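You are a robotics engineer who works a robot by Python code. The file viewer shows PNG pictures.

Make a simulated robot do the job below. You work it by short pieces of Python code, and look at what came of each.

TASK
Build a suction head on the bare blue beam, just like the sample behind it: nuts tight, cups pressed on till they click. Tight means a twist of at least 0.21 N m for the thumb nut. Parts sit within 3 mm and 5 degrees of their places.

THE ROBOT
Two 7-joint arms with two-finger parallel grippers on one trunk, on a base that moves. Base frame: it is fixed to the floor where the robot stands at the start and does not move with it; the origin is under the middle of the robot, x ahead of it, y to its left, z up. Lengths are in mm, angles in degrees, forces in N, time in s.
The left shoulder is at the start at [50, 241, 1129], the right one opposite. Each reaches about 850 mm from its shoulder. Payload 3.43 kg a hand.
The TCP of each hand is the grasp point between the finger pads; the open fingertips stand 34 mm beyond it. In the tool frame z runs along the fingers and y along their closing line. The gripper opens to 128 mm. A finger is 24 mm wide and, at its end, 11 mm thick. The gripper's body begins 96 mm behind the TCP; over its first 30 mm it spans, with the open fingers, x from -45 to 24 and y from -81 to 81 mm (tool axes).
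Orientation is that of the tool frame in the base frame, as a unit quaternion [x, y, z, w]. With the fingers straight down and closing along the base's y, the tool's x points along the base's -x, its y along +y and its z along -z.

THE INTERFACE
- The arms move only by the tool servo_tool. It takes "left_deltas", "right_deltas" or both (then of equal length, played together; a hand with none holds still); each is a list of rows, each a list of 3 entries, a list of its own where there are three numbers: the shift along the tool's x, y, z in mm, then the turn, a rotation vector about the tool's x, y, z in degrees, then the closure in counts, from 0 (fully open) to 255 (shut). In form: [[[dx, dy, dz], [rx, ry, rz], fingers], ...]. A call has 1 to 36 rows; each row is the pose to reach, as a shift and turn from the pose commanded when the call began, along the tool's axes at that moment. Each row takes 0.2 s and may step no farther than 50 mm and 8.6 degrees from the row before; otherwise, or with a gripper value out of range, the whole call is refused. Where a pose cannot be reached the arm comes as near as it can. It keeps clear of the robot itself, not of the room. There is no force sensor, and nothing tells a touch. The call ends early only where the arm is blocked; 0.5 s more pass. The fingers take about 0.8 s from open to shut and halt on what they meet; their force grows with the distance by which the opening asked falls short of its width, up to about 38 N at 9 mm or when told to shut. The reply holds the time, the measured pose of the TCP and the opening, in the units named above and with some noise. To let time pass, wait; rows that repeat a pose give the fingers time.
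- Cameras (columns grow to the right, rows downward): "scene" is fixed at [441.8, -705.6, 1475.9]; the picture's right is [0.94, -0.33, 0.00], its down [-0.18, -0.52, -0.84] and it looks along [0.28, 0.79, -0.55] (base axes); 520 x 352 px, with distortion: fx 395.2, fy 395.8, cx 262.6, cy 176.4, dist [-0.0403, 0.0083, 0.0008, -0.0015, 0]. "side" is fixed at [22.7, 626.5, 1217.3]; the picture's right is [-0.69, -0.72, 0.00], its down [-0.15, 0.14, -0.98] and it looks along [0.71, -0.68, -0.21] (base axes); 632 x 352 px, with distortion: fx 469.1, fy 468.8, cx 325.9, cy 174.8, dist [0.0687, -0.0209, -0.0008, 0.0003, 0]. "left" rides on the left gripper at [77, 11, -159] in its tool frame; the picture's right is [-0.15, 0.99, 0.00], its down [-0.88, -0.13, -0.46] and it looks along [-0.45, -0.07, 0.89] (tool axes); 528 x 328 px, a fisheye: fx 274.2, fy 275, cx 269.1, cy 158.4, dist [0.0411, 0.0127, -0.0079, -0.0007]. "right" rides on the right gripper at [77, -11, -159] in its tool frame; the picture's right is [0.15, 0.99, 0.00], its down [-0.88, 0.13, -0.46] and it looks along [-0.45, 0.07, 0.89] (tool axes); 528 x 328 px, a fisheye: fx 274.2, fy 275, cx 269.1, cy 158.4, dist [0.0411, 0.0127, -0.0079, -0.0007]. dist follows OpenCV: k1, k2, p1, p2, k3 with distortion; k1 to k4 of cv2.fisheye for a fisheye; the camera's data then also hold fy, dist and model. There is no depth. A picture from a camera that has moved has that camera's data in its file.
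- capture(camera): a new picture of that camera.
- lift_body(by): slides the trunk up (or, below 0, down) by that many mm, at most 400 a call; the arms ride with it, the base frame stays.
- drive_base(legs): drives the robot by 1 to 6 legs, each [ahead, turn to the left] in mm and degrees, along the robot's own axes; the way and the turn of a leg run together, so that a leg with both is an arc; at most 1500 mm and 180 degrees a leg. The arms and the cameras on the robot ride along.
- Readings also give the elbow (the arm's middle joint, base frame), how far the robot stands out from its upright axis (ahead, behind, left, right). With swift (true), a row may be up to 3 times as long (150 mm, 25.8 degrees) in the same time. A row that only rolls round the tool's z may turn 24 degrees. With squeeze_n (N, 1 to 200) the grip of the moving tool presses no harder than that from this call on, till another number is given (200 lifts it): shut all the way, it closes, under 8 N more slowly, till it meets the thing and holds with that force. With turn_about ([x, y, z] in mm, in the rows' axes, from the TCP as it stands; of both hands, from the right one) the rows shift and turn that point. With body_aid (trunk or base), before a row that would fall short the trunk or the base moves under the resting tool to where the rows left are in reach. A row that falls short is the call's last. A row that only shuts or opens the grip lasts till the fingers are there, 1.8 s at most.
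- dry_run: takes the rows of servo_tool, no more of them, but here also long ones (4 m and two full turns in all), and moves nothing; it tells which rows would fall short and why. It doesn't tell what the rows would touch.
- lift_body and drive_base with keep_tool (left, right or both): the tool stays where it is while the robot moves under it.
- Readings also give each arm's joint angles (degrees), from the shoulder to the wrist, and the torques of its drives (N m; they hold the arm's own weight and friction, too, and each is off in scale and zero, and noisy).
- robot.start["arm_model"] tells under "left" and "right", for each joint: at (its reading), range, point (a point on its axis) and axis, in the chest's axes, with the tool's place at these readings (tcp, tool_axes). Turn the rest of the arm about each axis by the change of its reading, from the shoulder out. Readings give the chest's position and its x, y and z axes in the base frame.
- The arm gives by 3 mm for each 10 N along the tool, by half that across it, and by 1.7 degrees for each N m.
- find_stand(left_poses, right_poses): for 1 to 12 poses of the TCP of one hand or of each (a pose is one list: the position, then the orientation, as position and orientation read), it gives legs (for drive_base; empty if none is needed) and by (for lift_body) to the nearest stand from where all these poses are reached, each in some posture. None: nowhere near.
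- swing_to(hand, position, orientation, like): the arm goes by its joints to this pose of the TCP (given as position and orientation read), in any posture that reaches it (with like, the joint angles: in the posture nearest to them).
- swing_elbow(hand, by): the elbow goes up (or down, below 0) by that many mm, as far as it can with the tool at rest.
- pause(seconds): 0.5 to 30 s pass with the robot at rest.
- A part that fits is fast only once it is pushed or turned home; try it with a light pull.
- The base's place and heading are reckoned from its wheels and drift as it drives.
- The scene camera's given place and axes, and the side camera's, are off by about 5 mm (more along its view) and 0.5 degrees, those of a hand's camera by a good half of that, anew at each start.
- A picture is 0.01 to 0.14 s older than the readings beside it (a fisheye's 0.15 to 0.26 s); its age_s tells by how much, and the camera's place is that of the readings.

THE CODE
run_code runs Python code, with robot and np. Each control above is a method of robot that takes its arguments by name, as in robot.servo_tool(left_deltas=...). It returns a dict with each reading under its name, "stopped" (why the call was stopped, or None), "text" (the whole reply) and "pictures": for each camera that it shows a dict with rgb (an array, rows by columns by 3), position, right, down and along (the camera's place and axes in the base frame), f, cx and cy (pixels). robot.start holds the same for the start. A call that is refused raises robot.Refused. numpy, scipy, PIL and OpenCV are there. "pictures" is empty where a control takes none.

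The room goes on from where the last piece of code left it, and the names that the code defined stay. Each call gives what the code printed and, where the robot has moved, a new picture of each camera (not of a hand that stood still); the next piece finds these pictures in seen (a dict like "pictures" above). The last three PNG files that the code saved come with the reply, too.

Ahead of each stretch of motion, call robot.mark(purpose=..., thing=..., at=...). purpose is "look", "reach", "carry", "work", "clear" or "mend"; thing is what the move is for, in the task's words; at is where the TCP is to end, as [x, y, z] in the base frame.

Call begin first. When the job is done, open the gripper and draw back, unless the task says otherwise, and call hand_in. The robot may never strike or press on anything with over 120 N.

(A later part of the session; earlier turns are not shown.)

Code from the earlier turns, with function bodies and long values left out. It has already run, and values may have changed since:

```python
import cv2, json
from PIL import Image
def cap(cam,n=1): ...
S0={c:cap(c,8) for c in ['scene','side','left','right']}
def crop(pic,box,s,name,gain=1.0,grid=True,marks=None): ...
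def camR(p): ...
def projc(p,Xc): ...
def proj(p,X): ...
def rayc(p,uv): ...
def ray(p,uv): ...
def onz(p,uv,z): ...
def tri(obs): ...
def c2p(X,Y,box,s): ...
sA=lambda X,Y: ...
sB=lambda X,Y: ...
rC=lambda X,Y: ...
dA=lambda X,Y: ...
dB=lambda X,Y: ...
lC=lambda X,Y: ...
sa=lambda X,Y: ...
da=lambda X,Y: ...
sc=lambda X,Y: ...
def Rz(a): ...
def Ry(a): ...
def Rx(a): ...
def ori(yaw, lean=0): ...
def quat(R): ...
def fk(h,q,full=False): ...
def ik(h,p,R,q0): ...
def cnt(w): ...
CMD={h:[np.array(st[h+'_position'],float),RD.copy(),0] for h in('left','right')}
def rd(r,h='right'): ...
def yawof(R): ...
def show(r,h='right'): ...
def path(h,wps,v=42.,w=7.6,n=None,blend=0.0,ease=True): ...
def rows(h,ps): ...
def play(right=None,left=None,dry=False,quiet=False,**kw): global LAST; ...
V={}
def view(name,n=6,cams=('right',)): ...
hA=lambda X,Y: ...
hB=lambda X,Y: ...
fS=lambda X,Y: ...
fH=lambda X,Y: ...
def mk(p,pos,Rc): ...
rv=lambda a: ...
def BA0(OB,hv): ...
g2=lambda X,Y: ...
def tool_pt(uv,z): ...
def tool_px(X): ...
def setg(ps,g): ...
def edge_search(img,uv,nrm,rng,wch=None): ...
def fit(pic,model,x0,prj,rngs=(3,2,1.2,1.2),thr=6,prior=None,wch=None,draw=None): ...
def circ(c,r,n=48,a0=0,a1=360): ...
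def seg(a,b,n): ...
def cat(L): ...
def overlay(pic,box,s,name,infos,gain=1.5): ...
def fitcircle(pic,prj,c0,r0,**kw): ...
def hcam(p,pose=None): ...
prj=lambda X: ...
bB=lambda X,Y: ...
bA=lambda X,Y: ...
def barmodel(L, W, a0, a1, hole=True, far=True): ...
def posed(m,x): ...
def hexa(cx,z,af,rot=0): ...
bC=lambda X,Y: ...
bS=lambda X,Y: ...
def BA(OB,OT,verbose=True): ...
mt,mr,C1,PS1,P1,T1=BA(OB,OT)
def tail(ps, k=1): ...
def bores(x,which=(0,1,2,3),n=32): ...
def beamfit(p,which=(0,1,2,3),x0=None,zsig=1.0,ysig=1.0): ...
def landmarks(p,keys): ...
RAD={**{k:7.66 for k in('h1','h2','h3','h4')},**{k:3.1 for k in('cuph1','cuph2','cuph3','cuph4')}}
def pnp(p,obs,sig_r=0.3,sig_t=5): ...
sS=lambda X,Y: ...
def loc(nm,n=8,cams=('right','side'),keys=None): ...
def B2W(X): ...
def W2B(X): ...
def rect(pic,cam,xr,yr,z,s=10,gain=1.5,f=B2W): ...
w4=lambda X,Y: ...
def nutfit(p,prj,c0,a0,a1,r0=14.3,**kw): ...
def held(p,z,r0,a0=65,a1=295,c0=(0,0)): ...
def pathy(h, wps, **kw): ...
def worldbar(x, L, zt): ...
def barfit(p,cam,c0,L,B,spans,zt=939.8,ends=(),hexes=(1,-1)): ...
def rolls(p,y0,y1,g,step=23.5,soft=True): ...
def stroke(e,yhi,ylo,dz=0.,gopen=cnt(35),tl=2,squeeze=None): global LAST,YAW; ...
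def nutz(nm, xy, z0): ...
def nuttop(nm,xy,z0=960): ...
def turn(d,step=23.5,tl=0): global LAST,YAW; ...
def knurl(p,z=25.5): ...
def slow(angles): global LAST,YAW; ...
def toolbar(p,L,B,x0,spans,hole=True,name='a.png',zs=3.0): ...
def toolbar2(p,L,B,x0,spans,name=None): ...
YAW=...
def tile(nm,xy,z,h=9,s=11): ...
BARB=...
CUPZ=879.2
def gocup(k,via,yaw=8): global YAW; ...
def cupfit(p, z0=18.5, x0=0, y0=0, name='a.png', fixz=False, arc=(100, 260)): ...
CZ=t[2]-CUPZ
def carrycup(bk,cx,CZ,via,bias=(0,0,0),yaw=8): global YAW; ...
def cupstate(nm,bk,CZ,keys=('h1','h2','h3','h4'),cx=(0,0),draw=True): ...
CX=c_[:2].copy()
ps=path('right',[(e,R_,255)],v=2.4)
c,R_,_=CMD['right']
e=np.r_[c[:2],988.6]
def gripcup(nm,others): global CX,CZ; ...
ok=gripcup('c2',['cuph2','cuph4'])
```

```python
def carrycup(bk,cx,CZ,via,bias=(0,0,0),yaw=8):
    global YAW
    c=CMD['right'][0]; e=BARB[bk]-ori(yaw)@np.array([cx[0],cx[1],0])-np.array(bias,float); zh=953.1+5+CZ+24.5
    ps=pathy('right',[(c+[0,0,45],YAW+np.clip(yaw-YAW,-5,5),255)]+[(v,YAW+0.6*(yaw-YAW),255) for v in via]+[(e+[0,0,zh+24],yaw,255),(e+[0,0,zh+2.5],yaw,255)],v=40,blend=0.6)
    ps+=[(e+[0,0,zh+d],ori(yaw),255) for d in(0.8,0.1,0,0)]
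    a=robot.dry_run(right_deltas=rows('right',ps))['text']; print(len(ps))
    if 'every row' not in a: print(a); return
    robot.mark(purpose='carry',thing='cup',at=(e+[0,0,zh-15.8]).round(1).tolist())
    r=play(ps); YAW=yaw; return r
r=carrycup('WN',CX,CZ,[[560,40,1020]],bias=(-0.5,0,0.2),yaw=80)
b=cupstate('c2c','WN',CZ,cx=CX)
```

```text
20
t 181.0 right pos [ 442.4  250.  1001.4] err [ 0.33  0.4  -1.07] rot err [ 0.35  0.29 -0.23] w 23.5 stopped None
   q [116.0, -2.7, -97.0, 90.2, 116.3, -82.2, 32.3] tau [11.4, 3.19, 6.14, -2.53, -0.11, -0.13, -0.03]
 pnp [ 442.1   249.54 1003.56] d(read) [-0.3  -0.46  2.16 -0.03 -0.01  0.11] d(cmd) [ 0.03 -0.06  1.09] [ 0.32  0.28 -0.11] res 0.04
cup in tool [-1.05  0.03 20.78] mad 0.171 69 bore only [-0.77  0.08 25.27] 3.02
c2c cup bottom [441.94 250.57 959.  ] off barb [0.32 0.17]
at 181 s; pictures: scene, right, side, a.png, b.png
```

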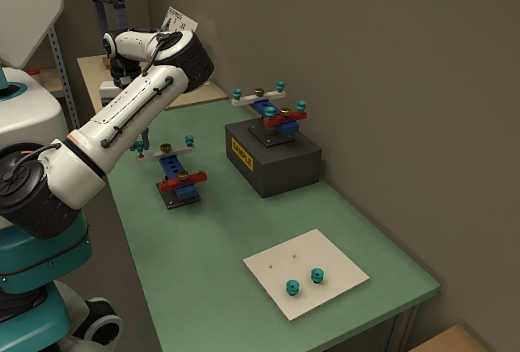

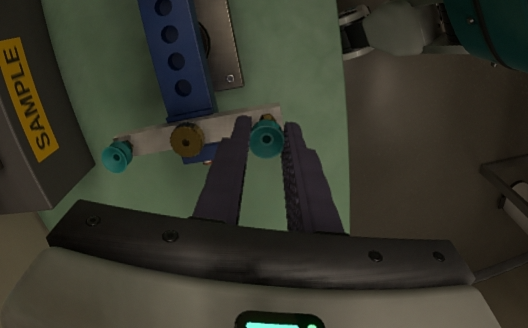

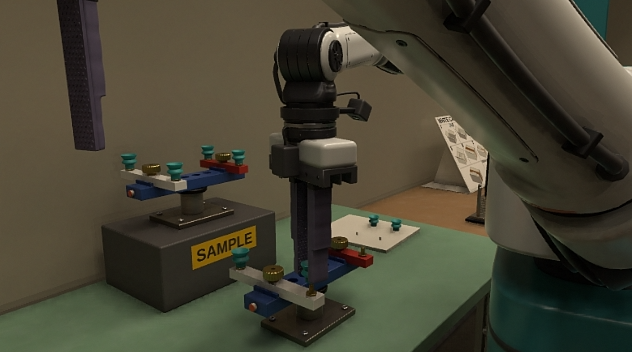

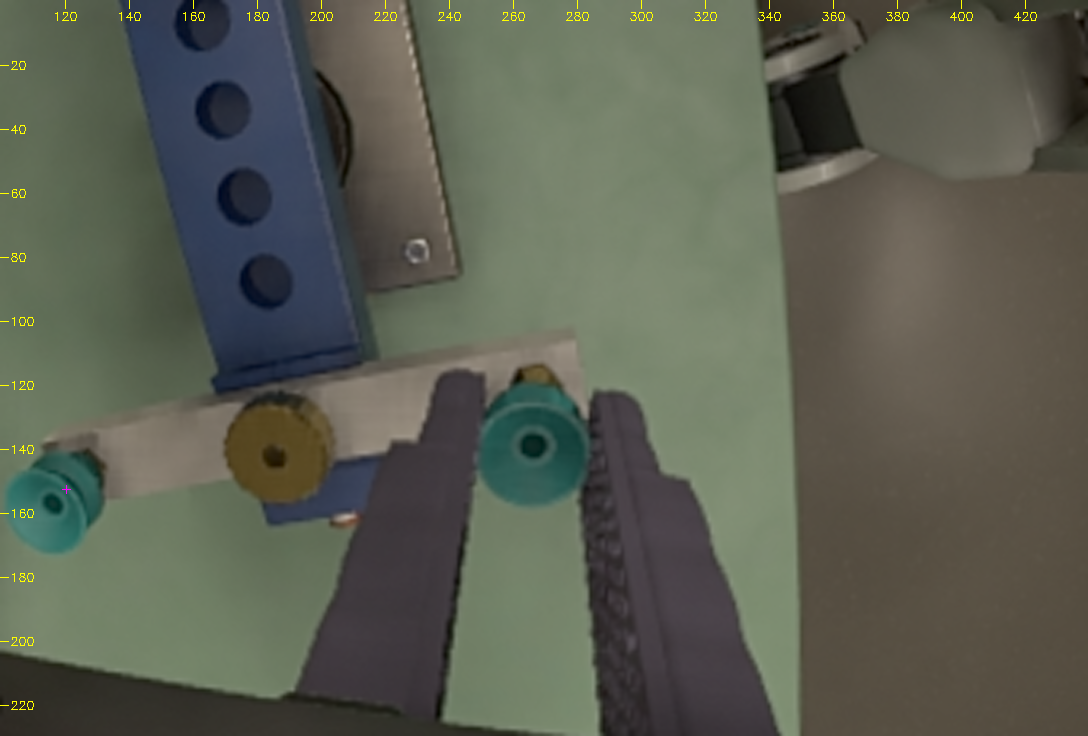

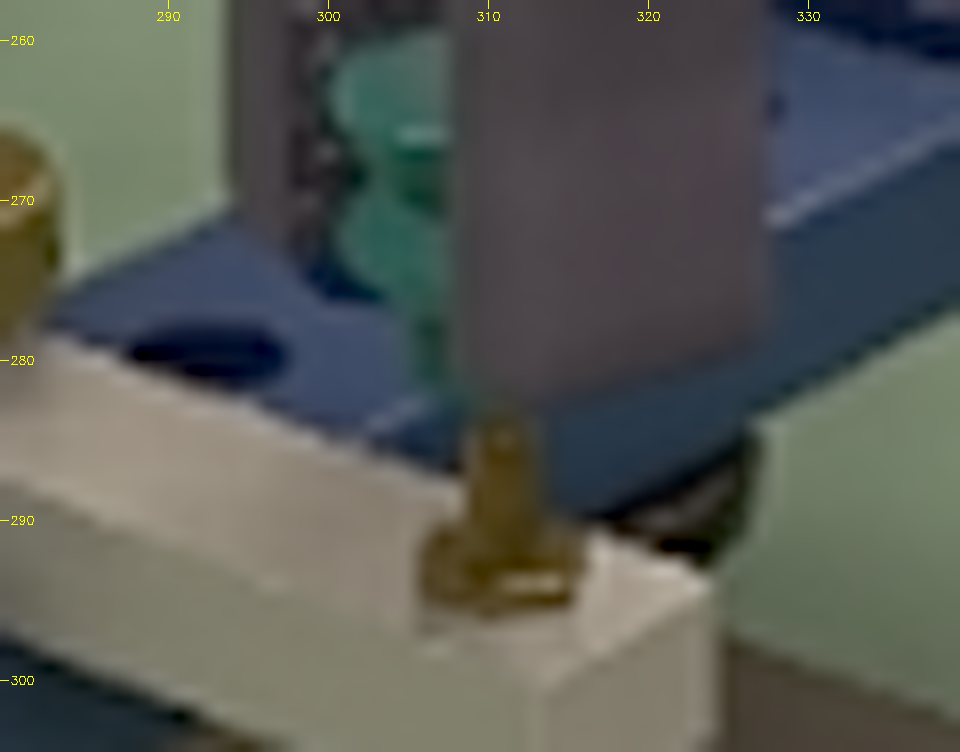

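```python
P1['cWF']=np.array([574.8,268.5,961.45]); P1['nW']=np.array([508.85,259.7,957.3]); P1['nR']=np.array([529.5,111.2,957.3]); RAD.update(cWF=3.1,nW=3.1,nR=3.1)
for nm in('c1c','c1g','c2c'):
    p=V[nm]; cam=hcam(p,p['pose']); p['cam']=cam
    ob=landmarks(p,['nW','nR']+(['cWF'] if nm=='c2c' else []))
    for k in ob: print(nm,k,onz(cam,ob[k],P1[k][2])-P1[k])
p=V['c2c']; ob=landmarks(p,['h1','h2','h3','nW','cWF']); t,R=pnp(p,ob,sig_r=0.15); print(t+R@[CX[0],CX[1],CZ+24.5]-BARB['WN'])
cam=hcam(p,(t,R)); hx=cat(hexa(0,0,12.5)); H_=hx[0]@Rz(7.75).T
crop(p,(245,100,290,135),22,'a.png',1.4,marks=proj(cam,np.vstack([H_+BARB['WN']+[0,0,942.4],H_+BARB['WN']+[0,0,939.8]])))
cb=t+R@[CX[0],CX[1],CZ]; rg=C1['side']['right']
crop(V['c2c_side'],(292,255,325,298),22,'b.png',1.6,marks=proj(C1['side'],[cb-12.63*rg,cb-12.4*rg-[0,0,11.5],cb-7.5*rg-[0,0,22],BARB['WN']+[0,0,948]-3*rg,BARB['WN']+[0,0,948]+3*rg]))
```

```text
c1c nW [-0.13 -0.1   0.  ]
c1c nR [-0.13  0.05  0.  ]
drop nW 2.47 0.19
c1g nR [-0.07  0.09  0.  ]
c2c nW [0.06 0.27 0.  ]
c2c cWF [0.27 0.56 0.  ]
 pnp [ 442.32  249.64 1003.04] d(read) [-0.08 -0.36  1.64 -0.03  0.    0.08] d(cmd) [0.25 0.04 0.57] [ 0.32  0.3  -0.15] res 0.31
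[  0.52   0.29 958.48]
at 181 s; pictures: a.png, b.png
```

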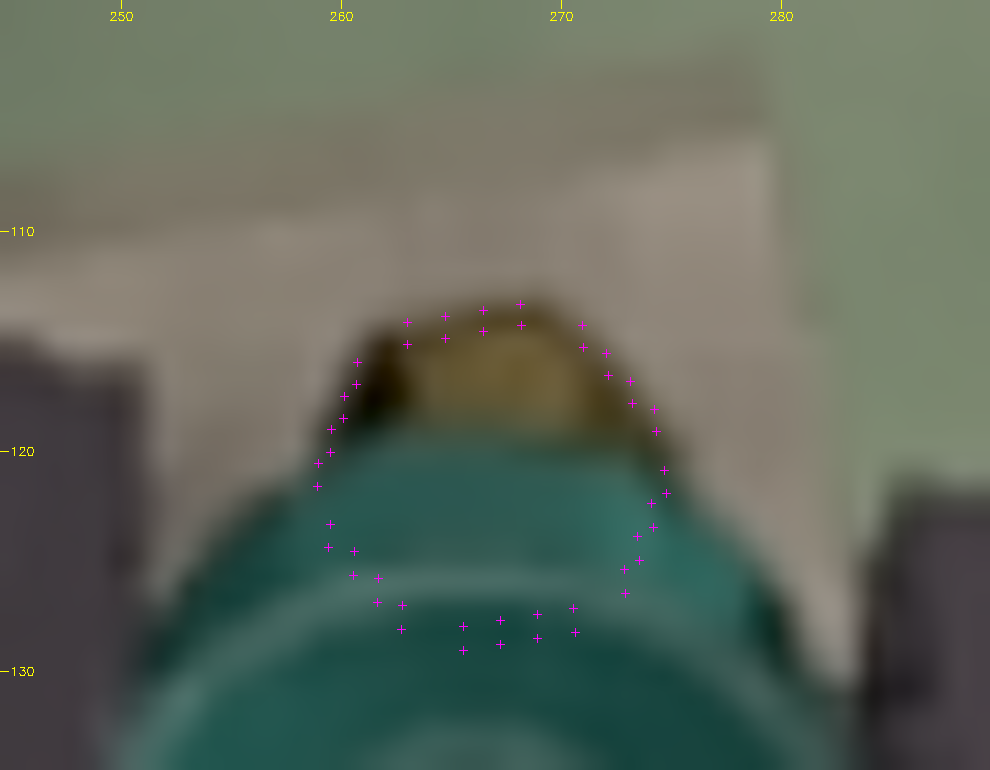

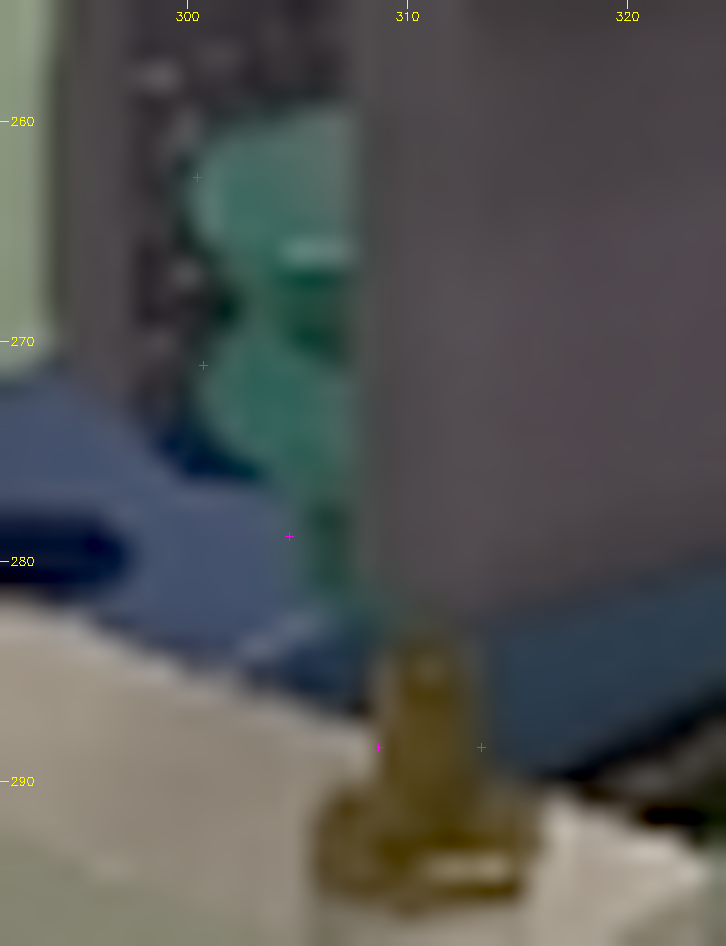

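```python
c,R_,_=CMD['right']; e=c+[-0.5,-0.3,0]
ps=path('right',[(e+[0,0,-2],R_,255),(e+[0,0,-9.5],R_,255)],v=2.8,blend=0.3)
r=play(tail(ps,1))
b=cupstate('c2d','WN',CZ,keys=('h1','h2','h3','nW','cWF'),cx=CX)
```

```text
t 182.5 right pos [441.9 250.2 991.4] err [ 0.33  0.9  -1.57] rot err [ 0.26  0.22 -0.23] w 23.5 stopped None
   q [115.2, -2.7, -97.6, 90.9, 115.4, -81.3, 32.8] tau [11.44, 3.42, 6.16, -2.45, -0.09, -0.12, 0.0]
 pnp [442.06 248.95 993.5 ] d(read) [ 0.16 -1.25  2.1  -0.06  0.06  0.07] d(cmd) [ 0.49 -0.35  0.53] [ 0.2   0.28 -0.16] res 0.09
cup in tool [-0.88  0.   20.39] mad 0.183 69 bore only [-0.8   0.09 25.27] 3.01
c2d cup bottom [441.89 249.91 948.93] off barb [ 0.27 -0.49]
at 183 s; pictures: scene, right, side, a.png, b.png
```

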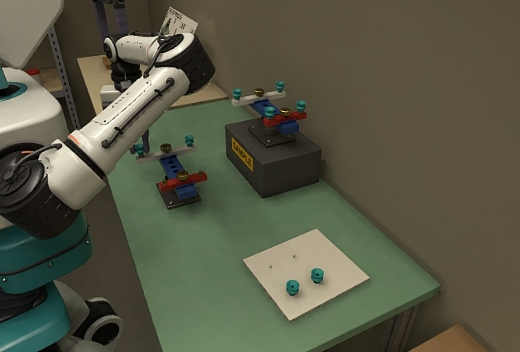

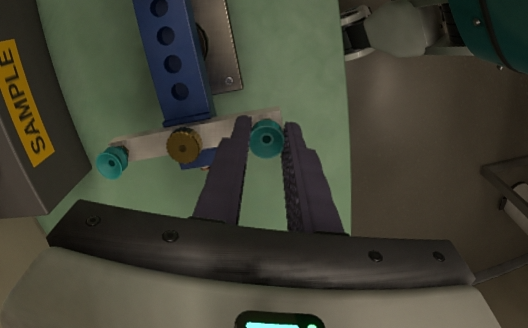

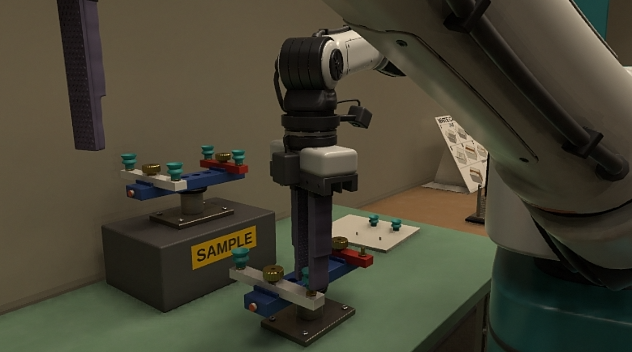

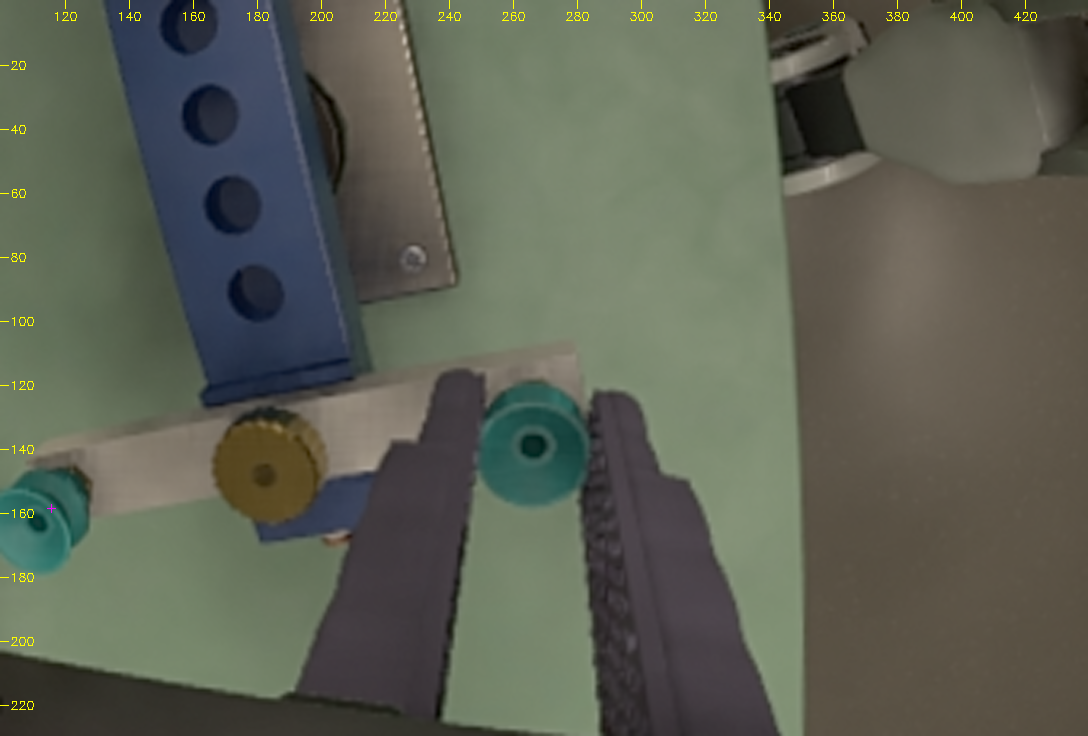

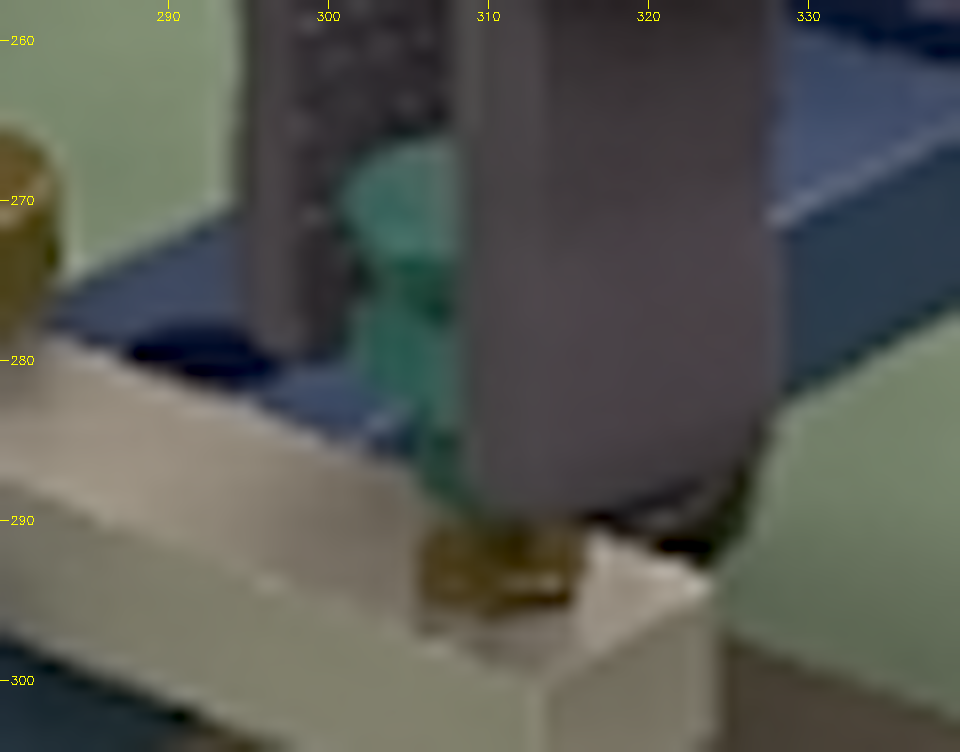

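```python
def presspull(nm,bk,b,keys,free_err):
    robot.mark(purpose='work',thing='cup',at=(CMD['right'][0]-[0,0,b[2]-942.3]).round(1).tolist())
    c,R_,_=CMD['right']; off=np.clip(-(b-BARB[bk])[:2],-0.5,0.5)*0.7
    seat=942.3+CZ+24.5-free_err
    e=np.r_[c[:2]+off,seat-8.2]
    r=play(tail(path('right',[(e,R_,255)],v=3.5),1))
    b1=cupstate(nm+'p',bk,CZ,keys=keys,cx=CX,draw=False)
    if b1[2]>943.2: print('not home'); return False
    r=play(tail(path('right',[(np.r_[e[:2],seat+2.8],R_,255)],v=5),1))
    b2=cupstate(nm+'q',bk,CZ,keys=keys,cx=CX); print('lifted by',b2[2]-b1[2])
    return abs(b2[2]-b1[2])<0.5
ok=presspull('c2','WN',b,('h1','h2','h3','cWF'),0.5); print(ok)
```

```text
t 184.2 right pos [441.6 250.8 986.1] err [0.22 1.15 7.93] rot err [ 0.41  0.05 -0.39] w 23.5 stopped None
   q [114.5, -2.7, -98.0, 91.4, 114.5, -80.5, 33.3] tau [5.04, 0.06, 0.8, 0.44, 0.11, 0.22, 0.01]
 pnp [441.88 249.44 987.48] d(read) [ 0.28 -1.36  1.38 -0.07  0.04  0.06] d(cmd) [ 0.5  -0.21  9.31] [ 0.34  0.08 -0.33] res 0.07
cup in tool [-0.54 -0.01 19.68] mad 0.174 68 bore only [-0.75  0.09 25.27] 3.05
c2p cup bottom [441.86 250.46 942.91] off barb [0.24 0.06]
t 185.5 right pos [441.6 250.9 986.1] err [ 0.22  1.25 -3.07] rot err [ 0.26  0.22 -0.3 ] w 23.5 stopped None
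   q [115.7, -2.9, -98.6, 91.2, 115.8, -80.1, 32.8] tau [12.43, 4.07, 7.47, -3.14, -0.25, -0.28, 0.0]
 pnp [442.02 249.47 987.61] d(read) [ 0.42 -1.43  1.51 -0.04  0.03  0.05] d(cmd) [ 0.64 -0.17 -1.56] [ 0.23  0.25 -0.25] res 0.07
cup in tool [-0.61 -0.02 19.8 ] mad 0.173 68 bore only [-0.77  0.08 25.27] 3.05
c2q cup bottom [441.88 250.42 943.04] off barb [0.26 0.02]
lifted by 0.1265834792111491
True
at 186 s; pictures: scene, right, side, a.png, b.png
```

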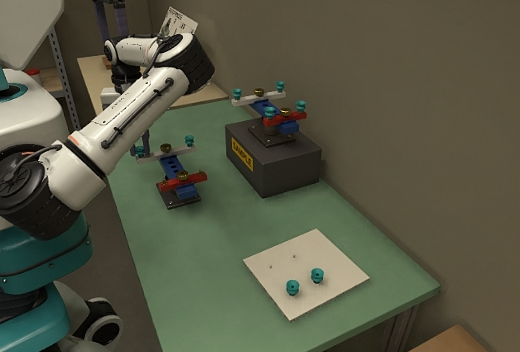

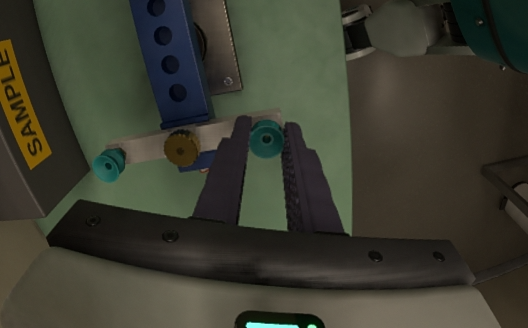

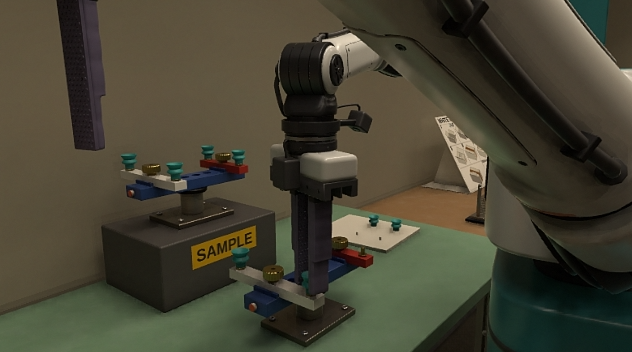

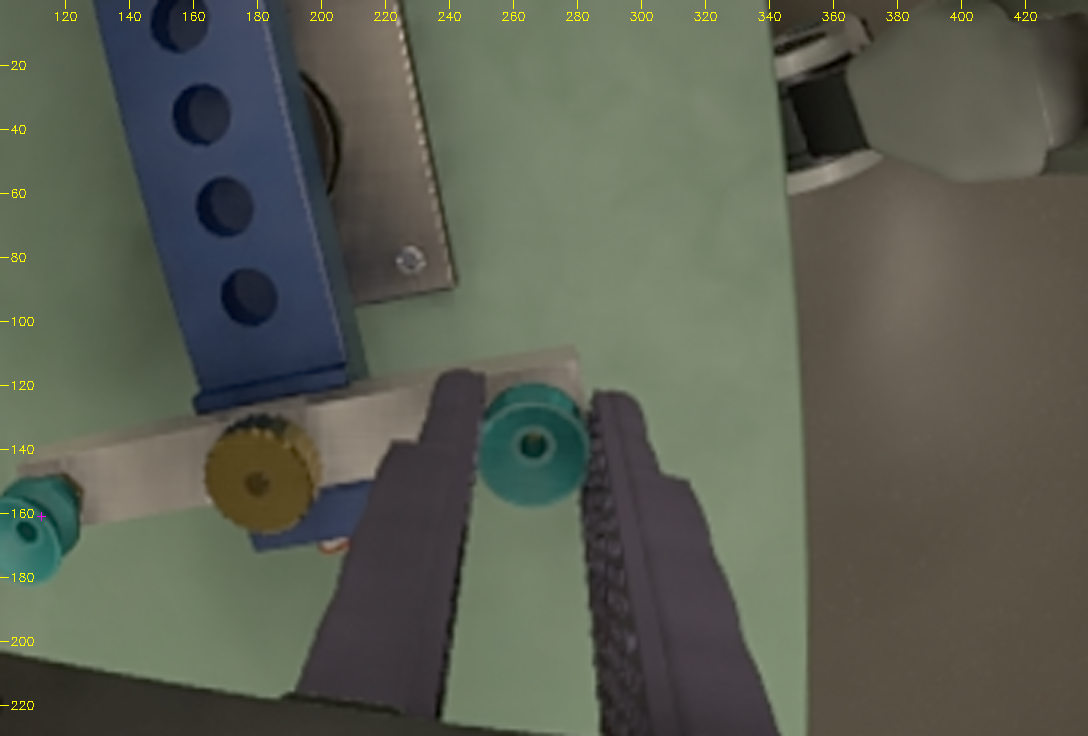

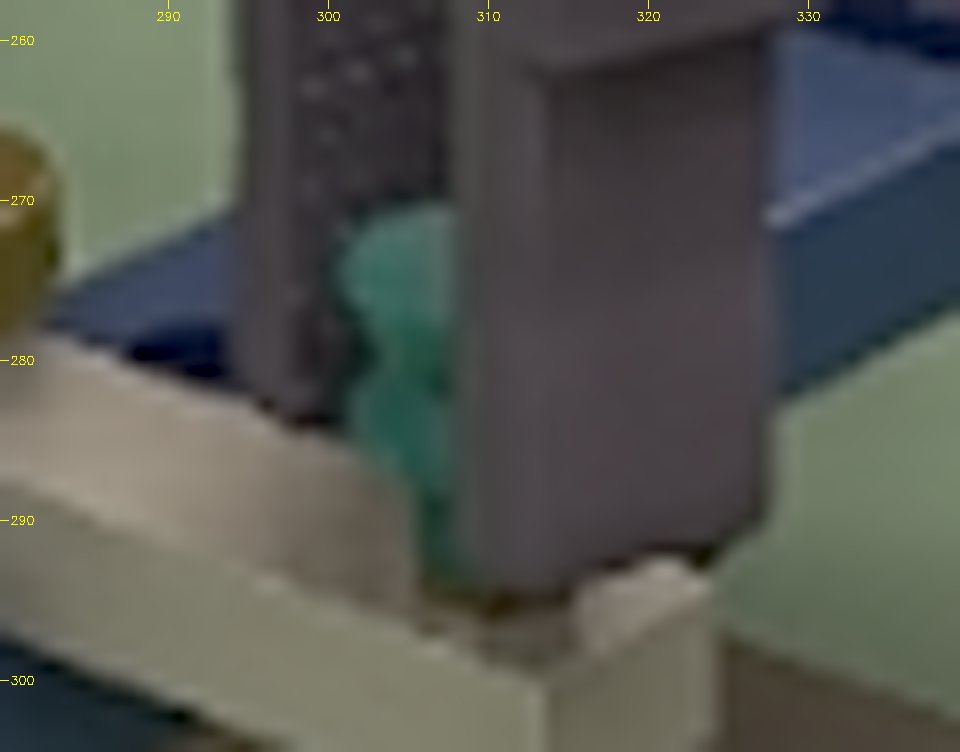

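```python
c,R_,_=CMD['right']
r=play([(c+[0,0,1.7],R_,255)]*2)
b=cupstate('c2r','WN',CZ,keys=('h1','h2','h3','cWF'),cx=CX,draw=False)
Image.fromarray(np.hstack([crop(V[k],(256,130,276,150),14,None,1.8,grid=False) for k in('c1f','c1i','c2d','c2r')])).save('a.png')
```

```text
t 186.0 right pos [440.6 251.2 989.7] err [-0.78  1.55 -1.17] rot err [ 0.35  0.29 -0.23] w 23.5 stopped None
   q [115.7, -2.8, -98.3, 90.9, 116.1, -80.5, 32.4] tau [11.59, 3.17, 5.93, -2.83, -0.43, -0.37, 0.01]
 pnp [442.33 249.29 989.19] d(read) [ 1.73 -1.91 -0.51 -0.06  0.07  0.07] d(cmd) [ 0.95 -0.35 -1.68] [ 0.29  0.36 -0.15] res 0.11
cup in tool [-0.91  0.03 20.45] mad 0.184 70 bore only [-0.76  0.09 25.27] 3.04
c2r cup bottom [442.1  250.29 944.63] off barb [ 0.48 -0.11]
at 186 s; pictures: scene, right, side, a.png
```

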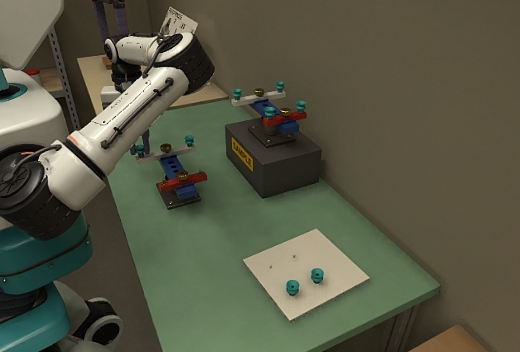

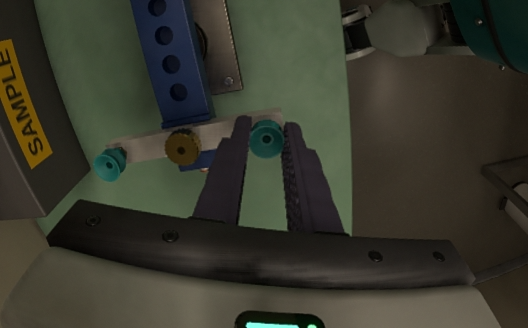

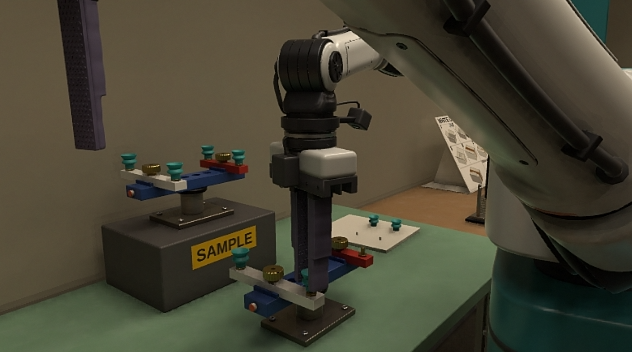

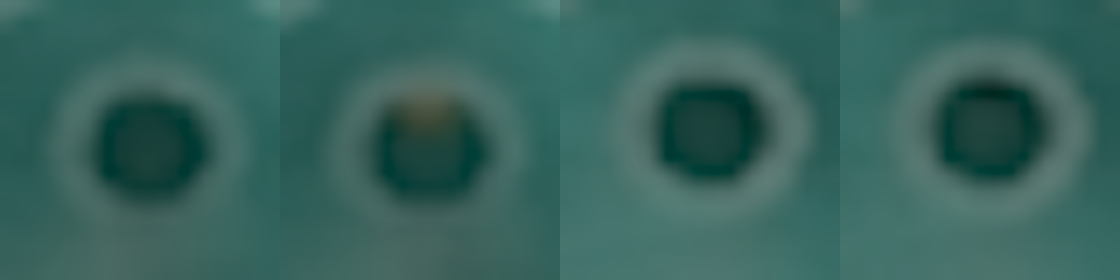

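```python
Image.fromarray(np.hstack([crop(V[k],(256,130,276,150),14,None,1.8,grid=False) for k in('c1g','c1i','c2p','c2q')])).save('a.png')
view('c2r',12,('side',))
def cupmarks(xy,ztop):
    rg=C1['side']['right']; c=np.r_[xy[:2],ztop]; fw=np.cross([0,0,1],rg)
    return [c+s*12.63*rg for s in(1,-1)]+[c+s*12.63*fw for s in(1,-1)]
def sidecup(p,xy,z0,arcs=((-75,75),),wch=None):
    cam=C1['side']; az=np.degrees(np.arctan2(xy[1]-cam['position'][1],xy[0]-cam['position'][0]))
    x,inf=fit(p,lambda x:cat([circ([xy[0],xy[1],x[0]],12.63,24,az+a,az+b) for a,b in arcs]),[z0],lambda X:proj(cam,X),rngs=(2,1.2,1)); return x[0],inf
z,i1=sidecup(V['c2r_side'],BARB['WF'],966.8); print('WF rim',z,i1['mad'])
for k in('c2p','c2q'):
    z,i2=sidecup(V[k+'_side'],BARB['WN'],967,arcs=((20,70),)); print(k,'WN rim',z,i2['mad'])
for k in('cupWN','cupWF','cupRN','cupRF'):
    z,i3=sidecup(S0['side'],P1[k],P1[k][2]); print(k,z,i3['mad'],'bar top',P1['Wcorner'][2],P1['Wcorner2'][2],P1['Rcorner'][2],P1['Rcorner2'][2], 'nuts',P1['nutW'][2],P1['nutR'][2])
overlay(V['c2r_side'],(222,240,262,280),20,'b.png',[i1],1.7)
overlay(V['c2q_side'],(292,264,332,304),20,'c.png',[i2],1.7)
```

```text
WF rim 967.3056785974112 0.1643218312383365
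c2p WN rim 967.7988440013457 0.08071978226728937
c2q WN rim 967.8401028125479 0.08609132275249032
cupWN 1077.2757452267454 0.1090622563285695 bar top 1049.6675085014967 1050.150867697634 1049.415970922131 1049.8733152562045 nuts 1067.1705019462497 1066.8493160506657
cupWF 1073.2203472349113 0.18555165040975144 bar top 1049.6675085014967 1050.150867697634 1049.415970922131 1049.8733152562045 nuts 1067.1705019462497 1066.8493160506657
cupRN 1073.288684736941 0.18731691857865104 bar top 1049.6675085014967 1050.150867697634 1049.415970922131 1049.8733152562045 nuts 1067.1705019462497 1066.8493160506657
cupRF 1073.8780554688462 0.2534817171009446 bar top 1049.6675085014967 1050.150867697634 1049.415970922131 1049.8733152562045 nuts 1067.1705019462497 1066.8493160506657
at 186 s; pictures: a.png, b.png, c.png
```

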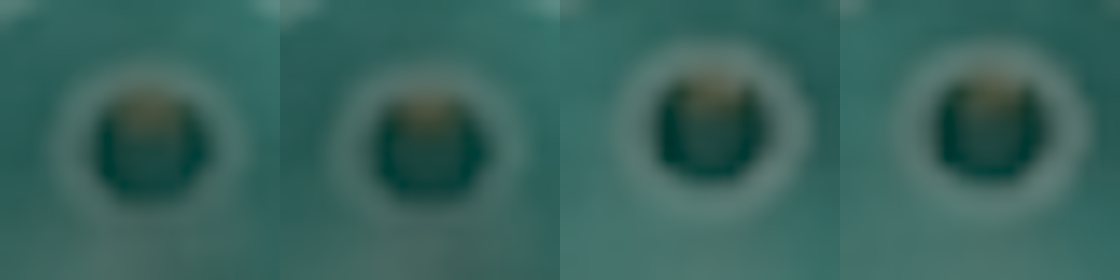

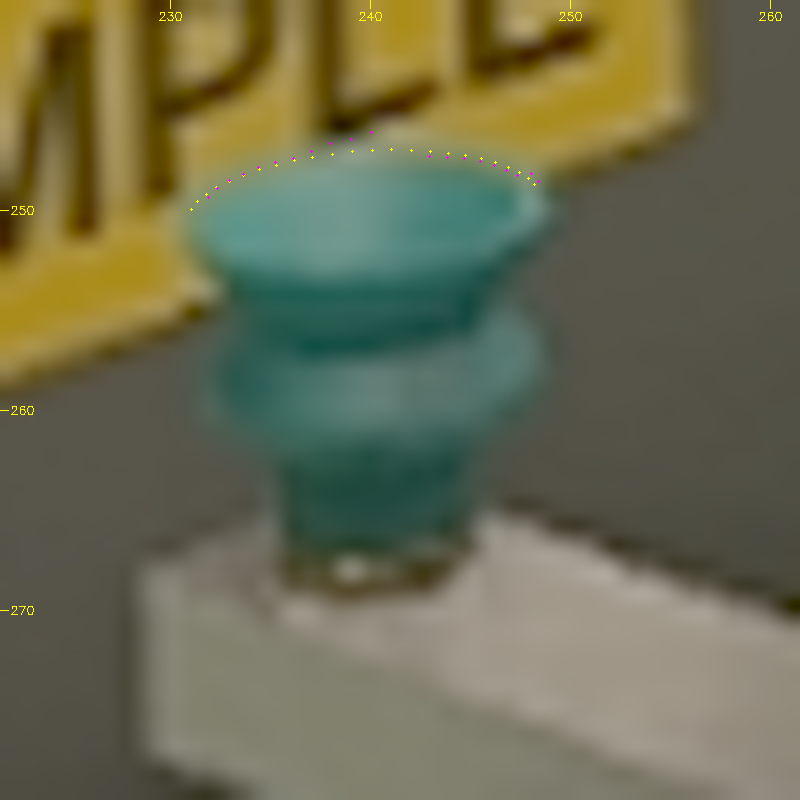

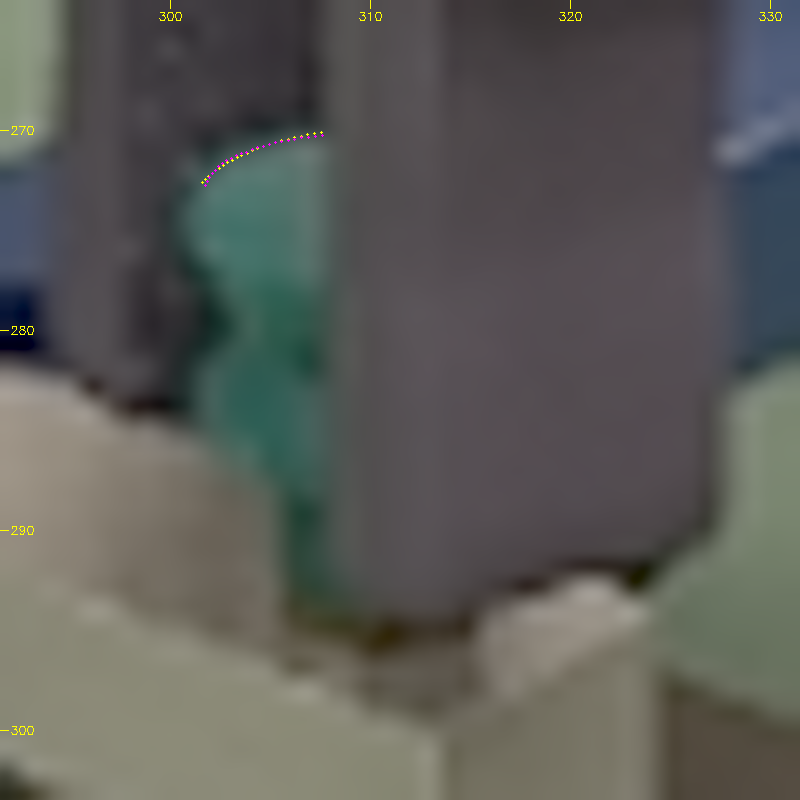

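```python
import io,contextlib
def probe(z,keys,nm='tmp',n=4,rep=3,xy=None):
    c,R_,_=CMD['right']; e=np.r_[c[:2] if xy is None else xy,z]
    r=play([(e,R_,255)]*rep,quiet=True)
    with contextlib.redirect_stdout(io.StringIO()):
        t,R=loc(nm,n=n,cams=('right',),keys=list(keys)); c_,r_,i_=fitcircle(V[nm],tool_px,[CX[0],CX[1],CZ+5.2],3.1)
    q=r['right_joint torques']
    print('cmd %.1f tcp %.2f lag %.2f cup bottom %.2f xy %s bore x %.2f read z %.1f tau %s'%(z,t[2],t[2]-z,t[2]-CZ-24.5,(t[:2]-e[:2]).round(2),c_[0],r['right_position'][2],q[:6]))
    return t[2]-CZ-24.5
robot.mark(purpose='mend',thing='cup',at=[441.4,249.6,987])
KW=('h1','h2','h3','cWF')
for z in(989.0,987.7,986.4,985.1,983.8,982.3):
    zb=probe(z,KW)
    if zb<943.15: break
```

```text
cmd 989.0 tcp 989.54 lag 0.54 cup bottom 944.97 xy [ 1.08 -0.27] bore x -0.76 read z 988.2 tau [10.94, 2.96, 5.8, -2.35, -0.28, -0.12]
cmd 987.7 tcp 988.87 lag 1.17 cup bottom 944.30 xy [ 0.67 -0.57] bore x -0.77 read z 988.1 tau [10.61, 2.58, 5.36, -2.02, -0.13, -0.13]
cmd 986.4 tcp 988.08 lag 1.68 cup bottom 943.51 xy [ 0.59 -0.43] bore x -0.78 read z 986.8 tau [10.54, 3.52, 4.71, -1.97, -0.43, -0.45]
cmd 985.1 tcp 987.51 lag 2.41 cup bottom 942.94 xy [ 0.65 -0.22] bore x -0.76 read z 986.8 tau [10.05, 2.63, 3.89, -1.59, -0.12, -0.77]
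at 189 s; pictures: scene, right, side
```

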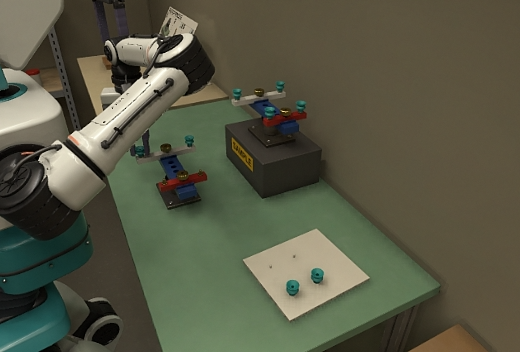

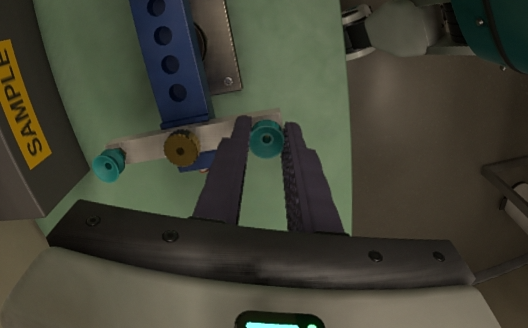

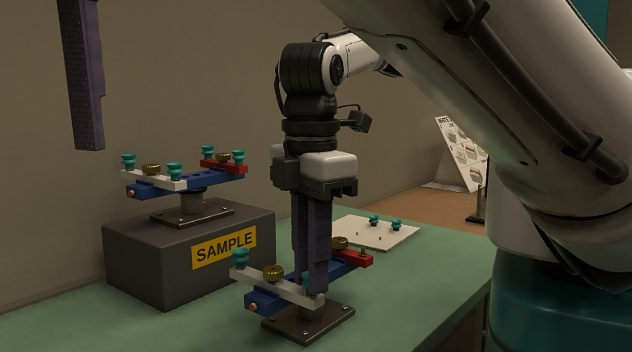

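```python
for z in(982.5,978,973):
    zb=probe(z,KW,nm='c2s')
Image.fromarray(np.hstack([crop(V[k],(256,130,276,150),14,None,1.8,grid=False) for k in('c1i','c2p','c2s')])).save('a.png')
```

```text
cmd 982.5 tcp 987.60 lag 5.10 cup bottom 943.03 xy [ 0.62 -0.34] bore x -0.77 read z 986.8 tau [9.02, 2.35, 3.02, -1.01, -0.17, -0.64]
cmd 978.0 tcp 987.63 lag 9.63 cup bottom 943.06 xy [ 0.61 -0.44] bore x -0.74 read z 986.7 tau [5.98, 0.92, 0.11, 0.26, -0.28, -0.32]
cmd 973.0 tcp 985.25 lag 12.25 cup bottom 940.68 xy [ 0.65 -0.32] bore x -1.83 read z 982.3 tau [4.26, 0.32, -0.72, -0.05, -0.62, 0.13]
at 191 s; pictures: scene, right, side, a.png
```

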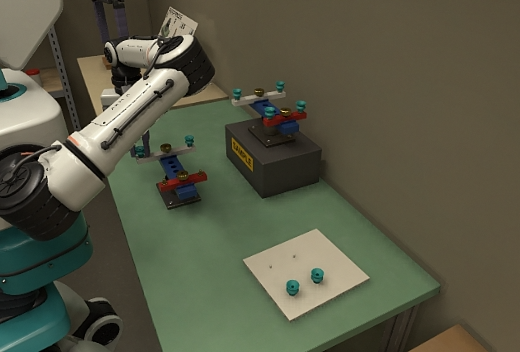

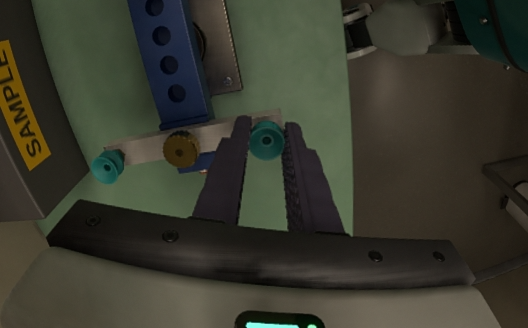

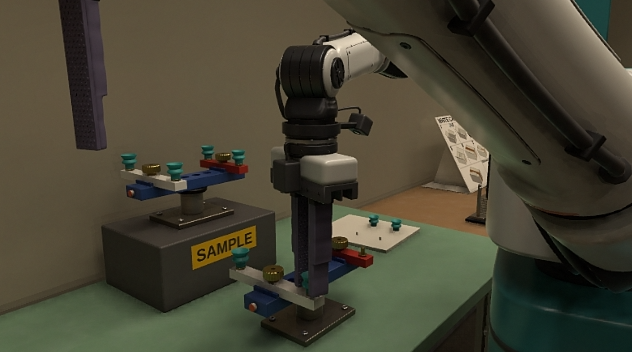

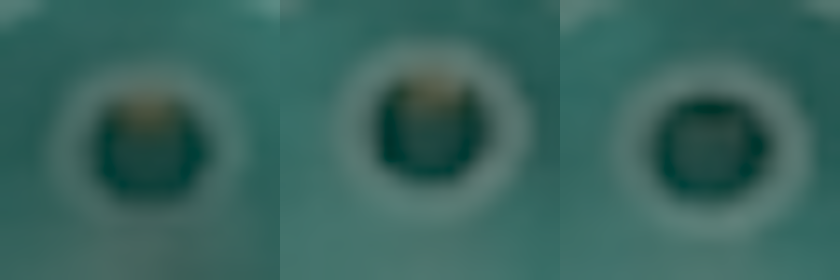

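```python
view('c2t',12,('right','side'))
ks=('c1f','c1g','c1h','c1i','c2d','c2p','c2q','c2r','tmp','c2t')
T=[]
for k in ks:
    c=crop(V[k],(258,131,274,147),15,None,2.0,grid=False); cv2.putText(c,k,(3,14),cv2.FONT_HERSHEY_SIMPLEX,0.5,(255,255,255),1); T.append(c)
Image.fromarray(np.vstack([np.hstack(T[:5]),np.hstack(T[5:])])).save('a.png')
Image.fromarray(np.hstack([crop(V[k+'_side'],(292,264,322,304),13,None,1.8) for k in('c2p','c2q','c2t')])).save('b.png')
for k in('c2p','c2q','c2t'):
    z,i2=sidecup(V[k+'_side'],BARB['WN'],967.5,arcs=((20,70),)); print(k,'WN rim',z,i2['mad'])
Image.fromarray(np.hstack([crop(V[k],(150,100,300,180),4,None,1.5) for k in('c2q','c2t')])).save('c.png')
```

```text
c2p WN rim 967.7988443514829 0.08071814055754489
c2q WN rim 967.840103915395 0.08608935220668995
c2t WN rim 967.5477668424219 0.10481790262404553
at 191 s; pictures: a.png, b.png, c.png
```

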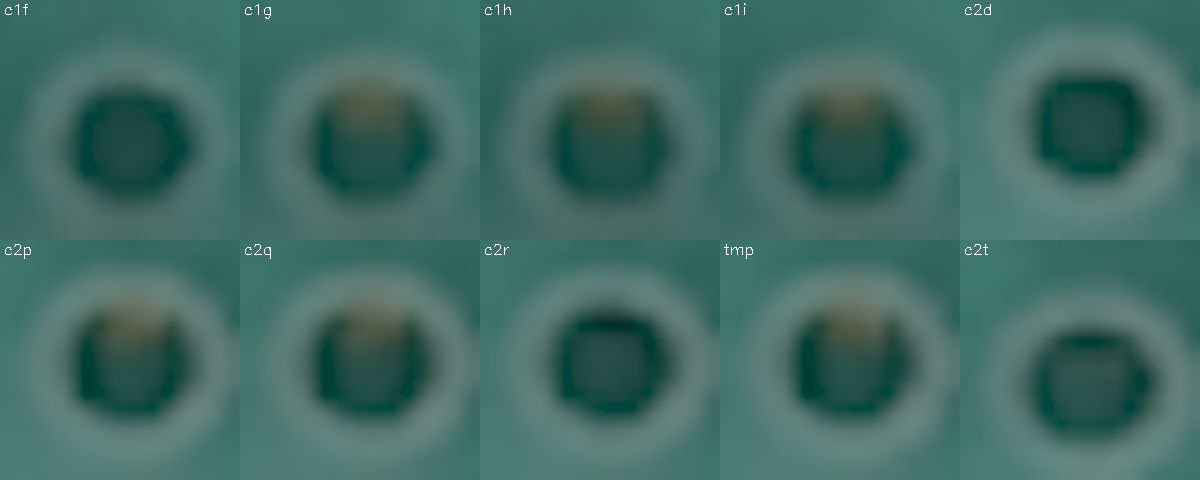

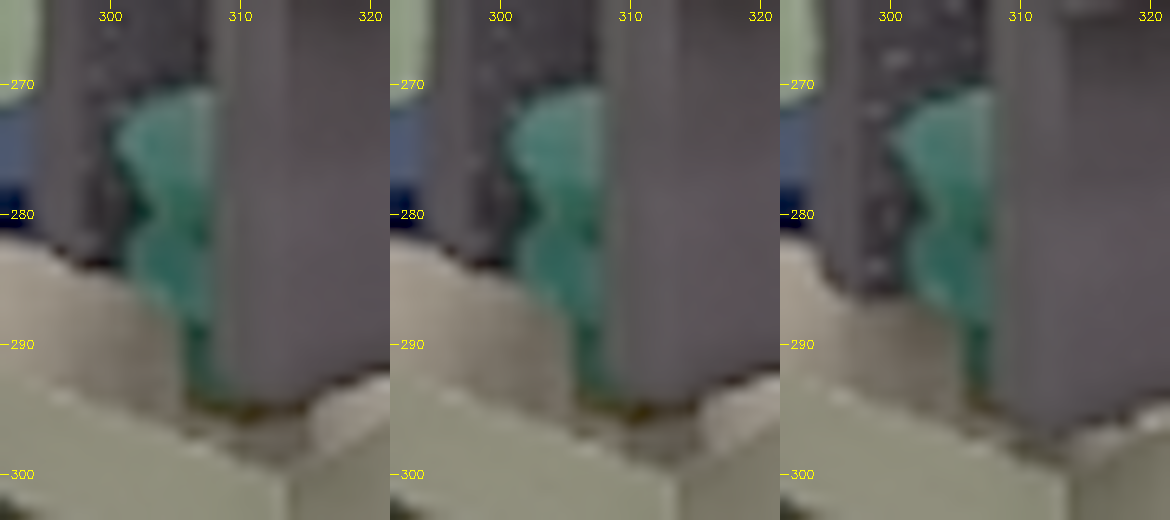

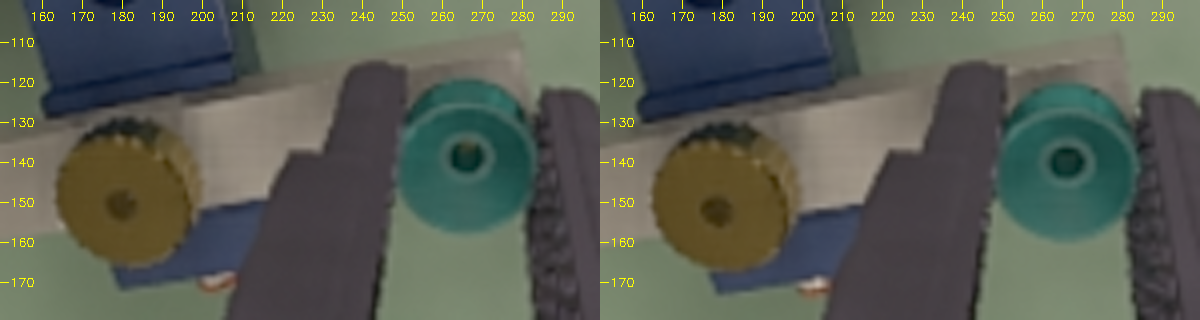

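```python
robot.mark(purpose='work',thing='cup',at=[441.4,249.6,984])
c,R_,_=CMD['right']
r=play(tail(path('right',[(np.r_[c[:2],984.0],R_,255)],v=5),2))
t,R=loc('c2u',keys=list(KW)); c_,r_,i_=fitcircle(V['c2u'],tool_px,[-0.8,0,21],3.1)
def borez(nm,xy):
    p=V[nm]; cam=hcam(p,p['pose']); c2,r2,_=fitcircle(p,tool_px,[-0.8,0,23],3.1); u=tool_px(c2)[0]
    zs=np.arange(955,972,0.05); X=np.array([onz(cam,u,z) for z in zs]); i=np.linalg.norm(X[:,:2]-xy[:2],axis=1).argmin(); return X[i]
for k in('c2p','c2q','c2u'): print(k,borez(k,BARB['WN']),sidecup(V[k+'_side'],BARB['WN'],967.5,arcs=((20,70),))[0])
```

```text
t 192.4 right pos [442.3 250.6 982.1] err [ 0.92  0.95 -1.9 ] rot err [ 0.34  0.13 -0.14] w 23.4 stopped None
   q [115.0, -2.9, -98.6, 91.4, 115.1, -80.1, 33.1] tau [11.15, 3.02, 6.07, -2.62, -0.2, -0.17, -0.01]
 pnp [442.   249.52 984.47] d(read) [-0.3  -1.08  2.37 -0.03  0.15 -0.1 ] d(cmd) [ 0.62 -0.12  0.47] [ 0.3   0.28 -0.24] res 0.26
c2p [441.89 250.39 962.1 ] 967.7988443514829
c2q [441.97 250.38 962.25] 967.840103915395
c2u [441.94 250.4  962.4 ] 967.5647802941666
at 192 s; pictures: scene, side
```

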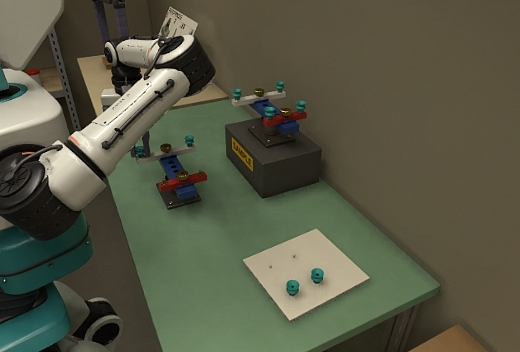

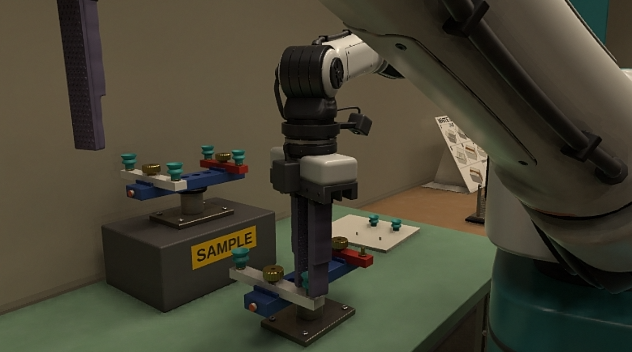

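```python
c,R_,_=CMD['right']
r=play([(np.r_[c[:2],985.8],R_,255)]*3)
t,R=loc('c2v',keys=list(KW))
for k in('c2v',): print(k,borez(k,BARB['WN']),sidecup(V[k+'_side'],BARB['WN'],967.5,arcs=((20,70),))[0])
```

```text
t 193.1 right pos [442.4 250.6 982.1] err [ 1.02  0.95 -3.7 ] rot err [ 0.34  0.13 -0.14] w 23.4 stopped None
   q [114.9, -2.9, -98.6, 91.4, 115.1, -80.1, 33.0] tau [12.44, 3.9, 6.23, -3.1, -0.59, -0.49, 0.03]
 pnp [441.99 249.49 984.47] d(read) [-0.41 -1.11  2.37 -0.04  0.15 -0.08] d(cmd) [ 0.61 -0.16 -1.33] [ 0.29  0.28 -0.22] res 0.24
c2v [441.92 250.39 962.4 ] 967.6037724747952
at 193 s; pictures: scene, side
```

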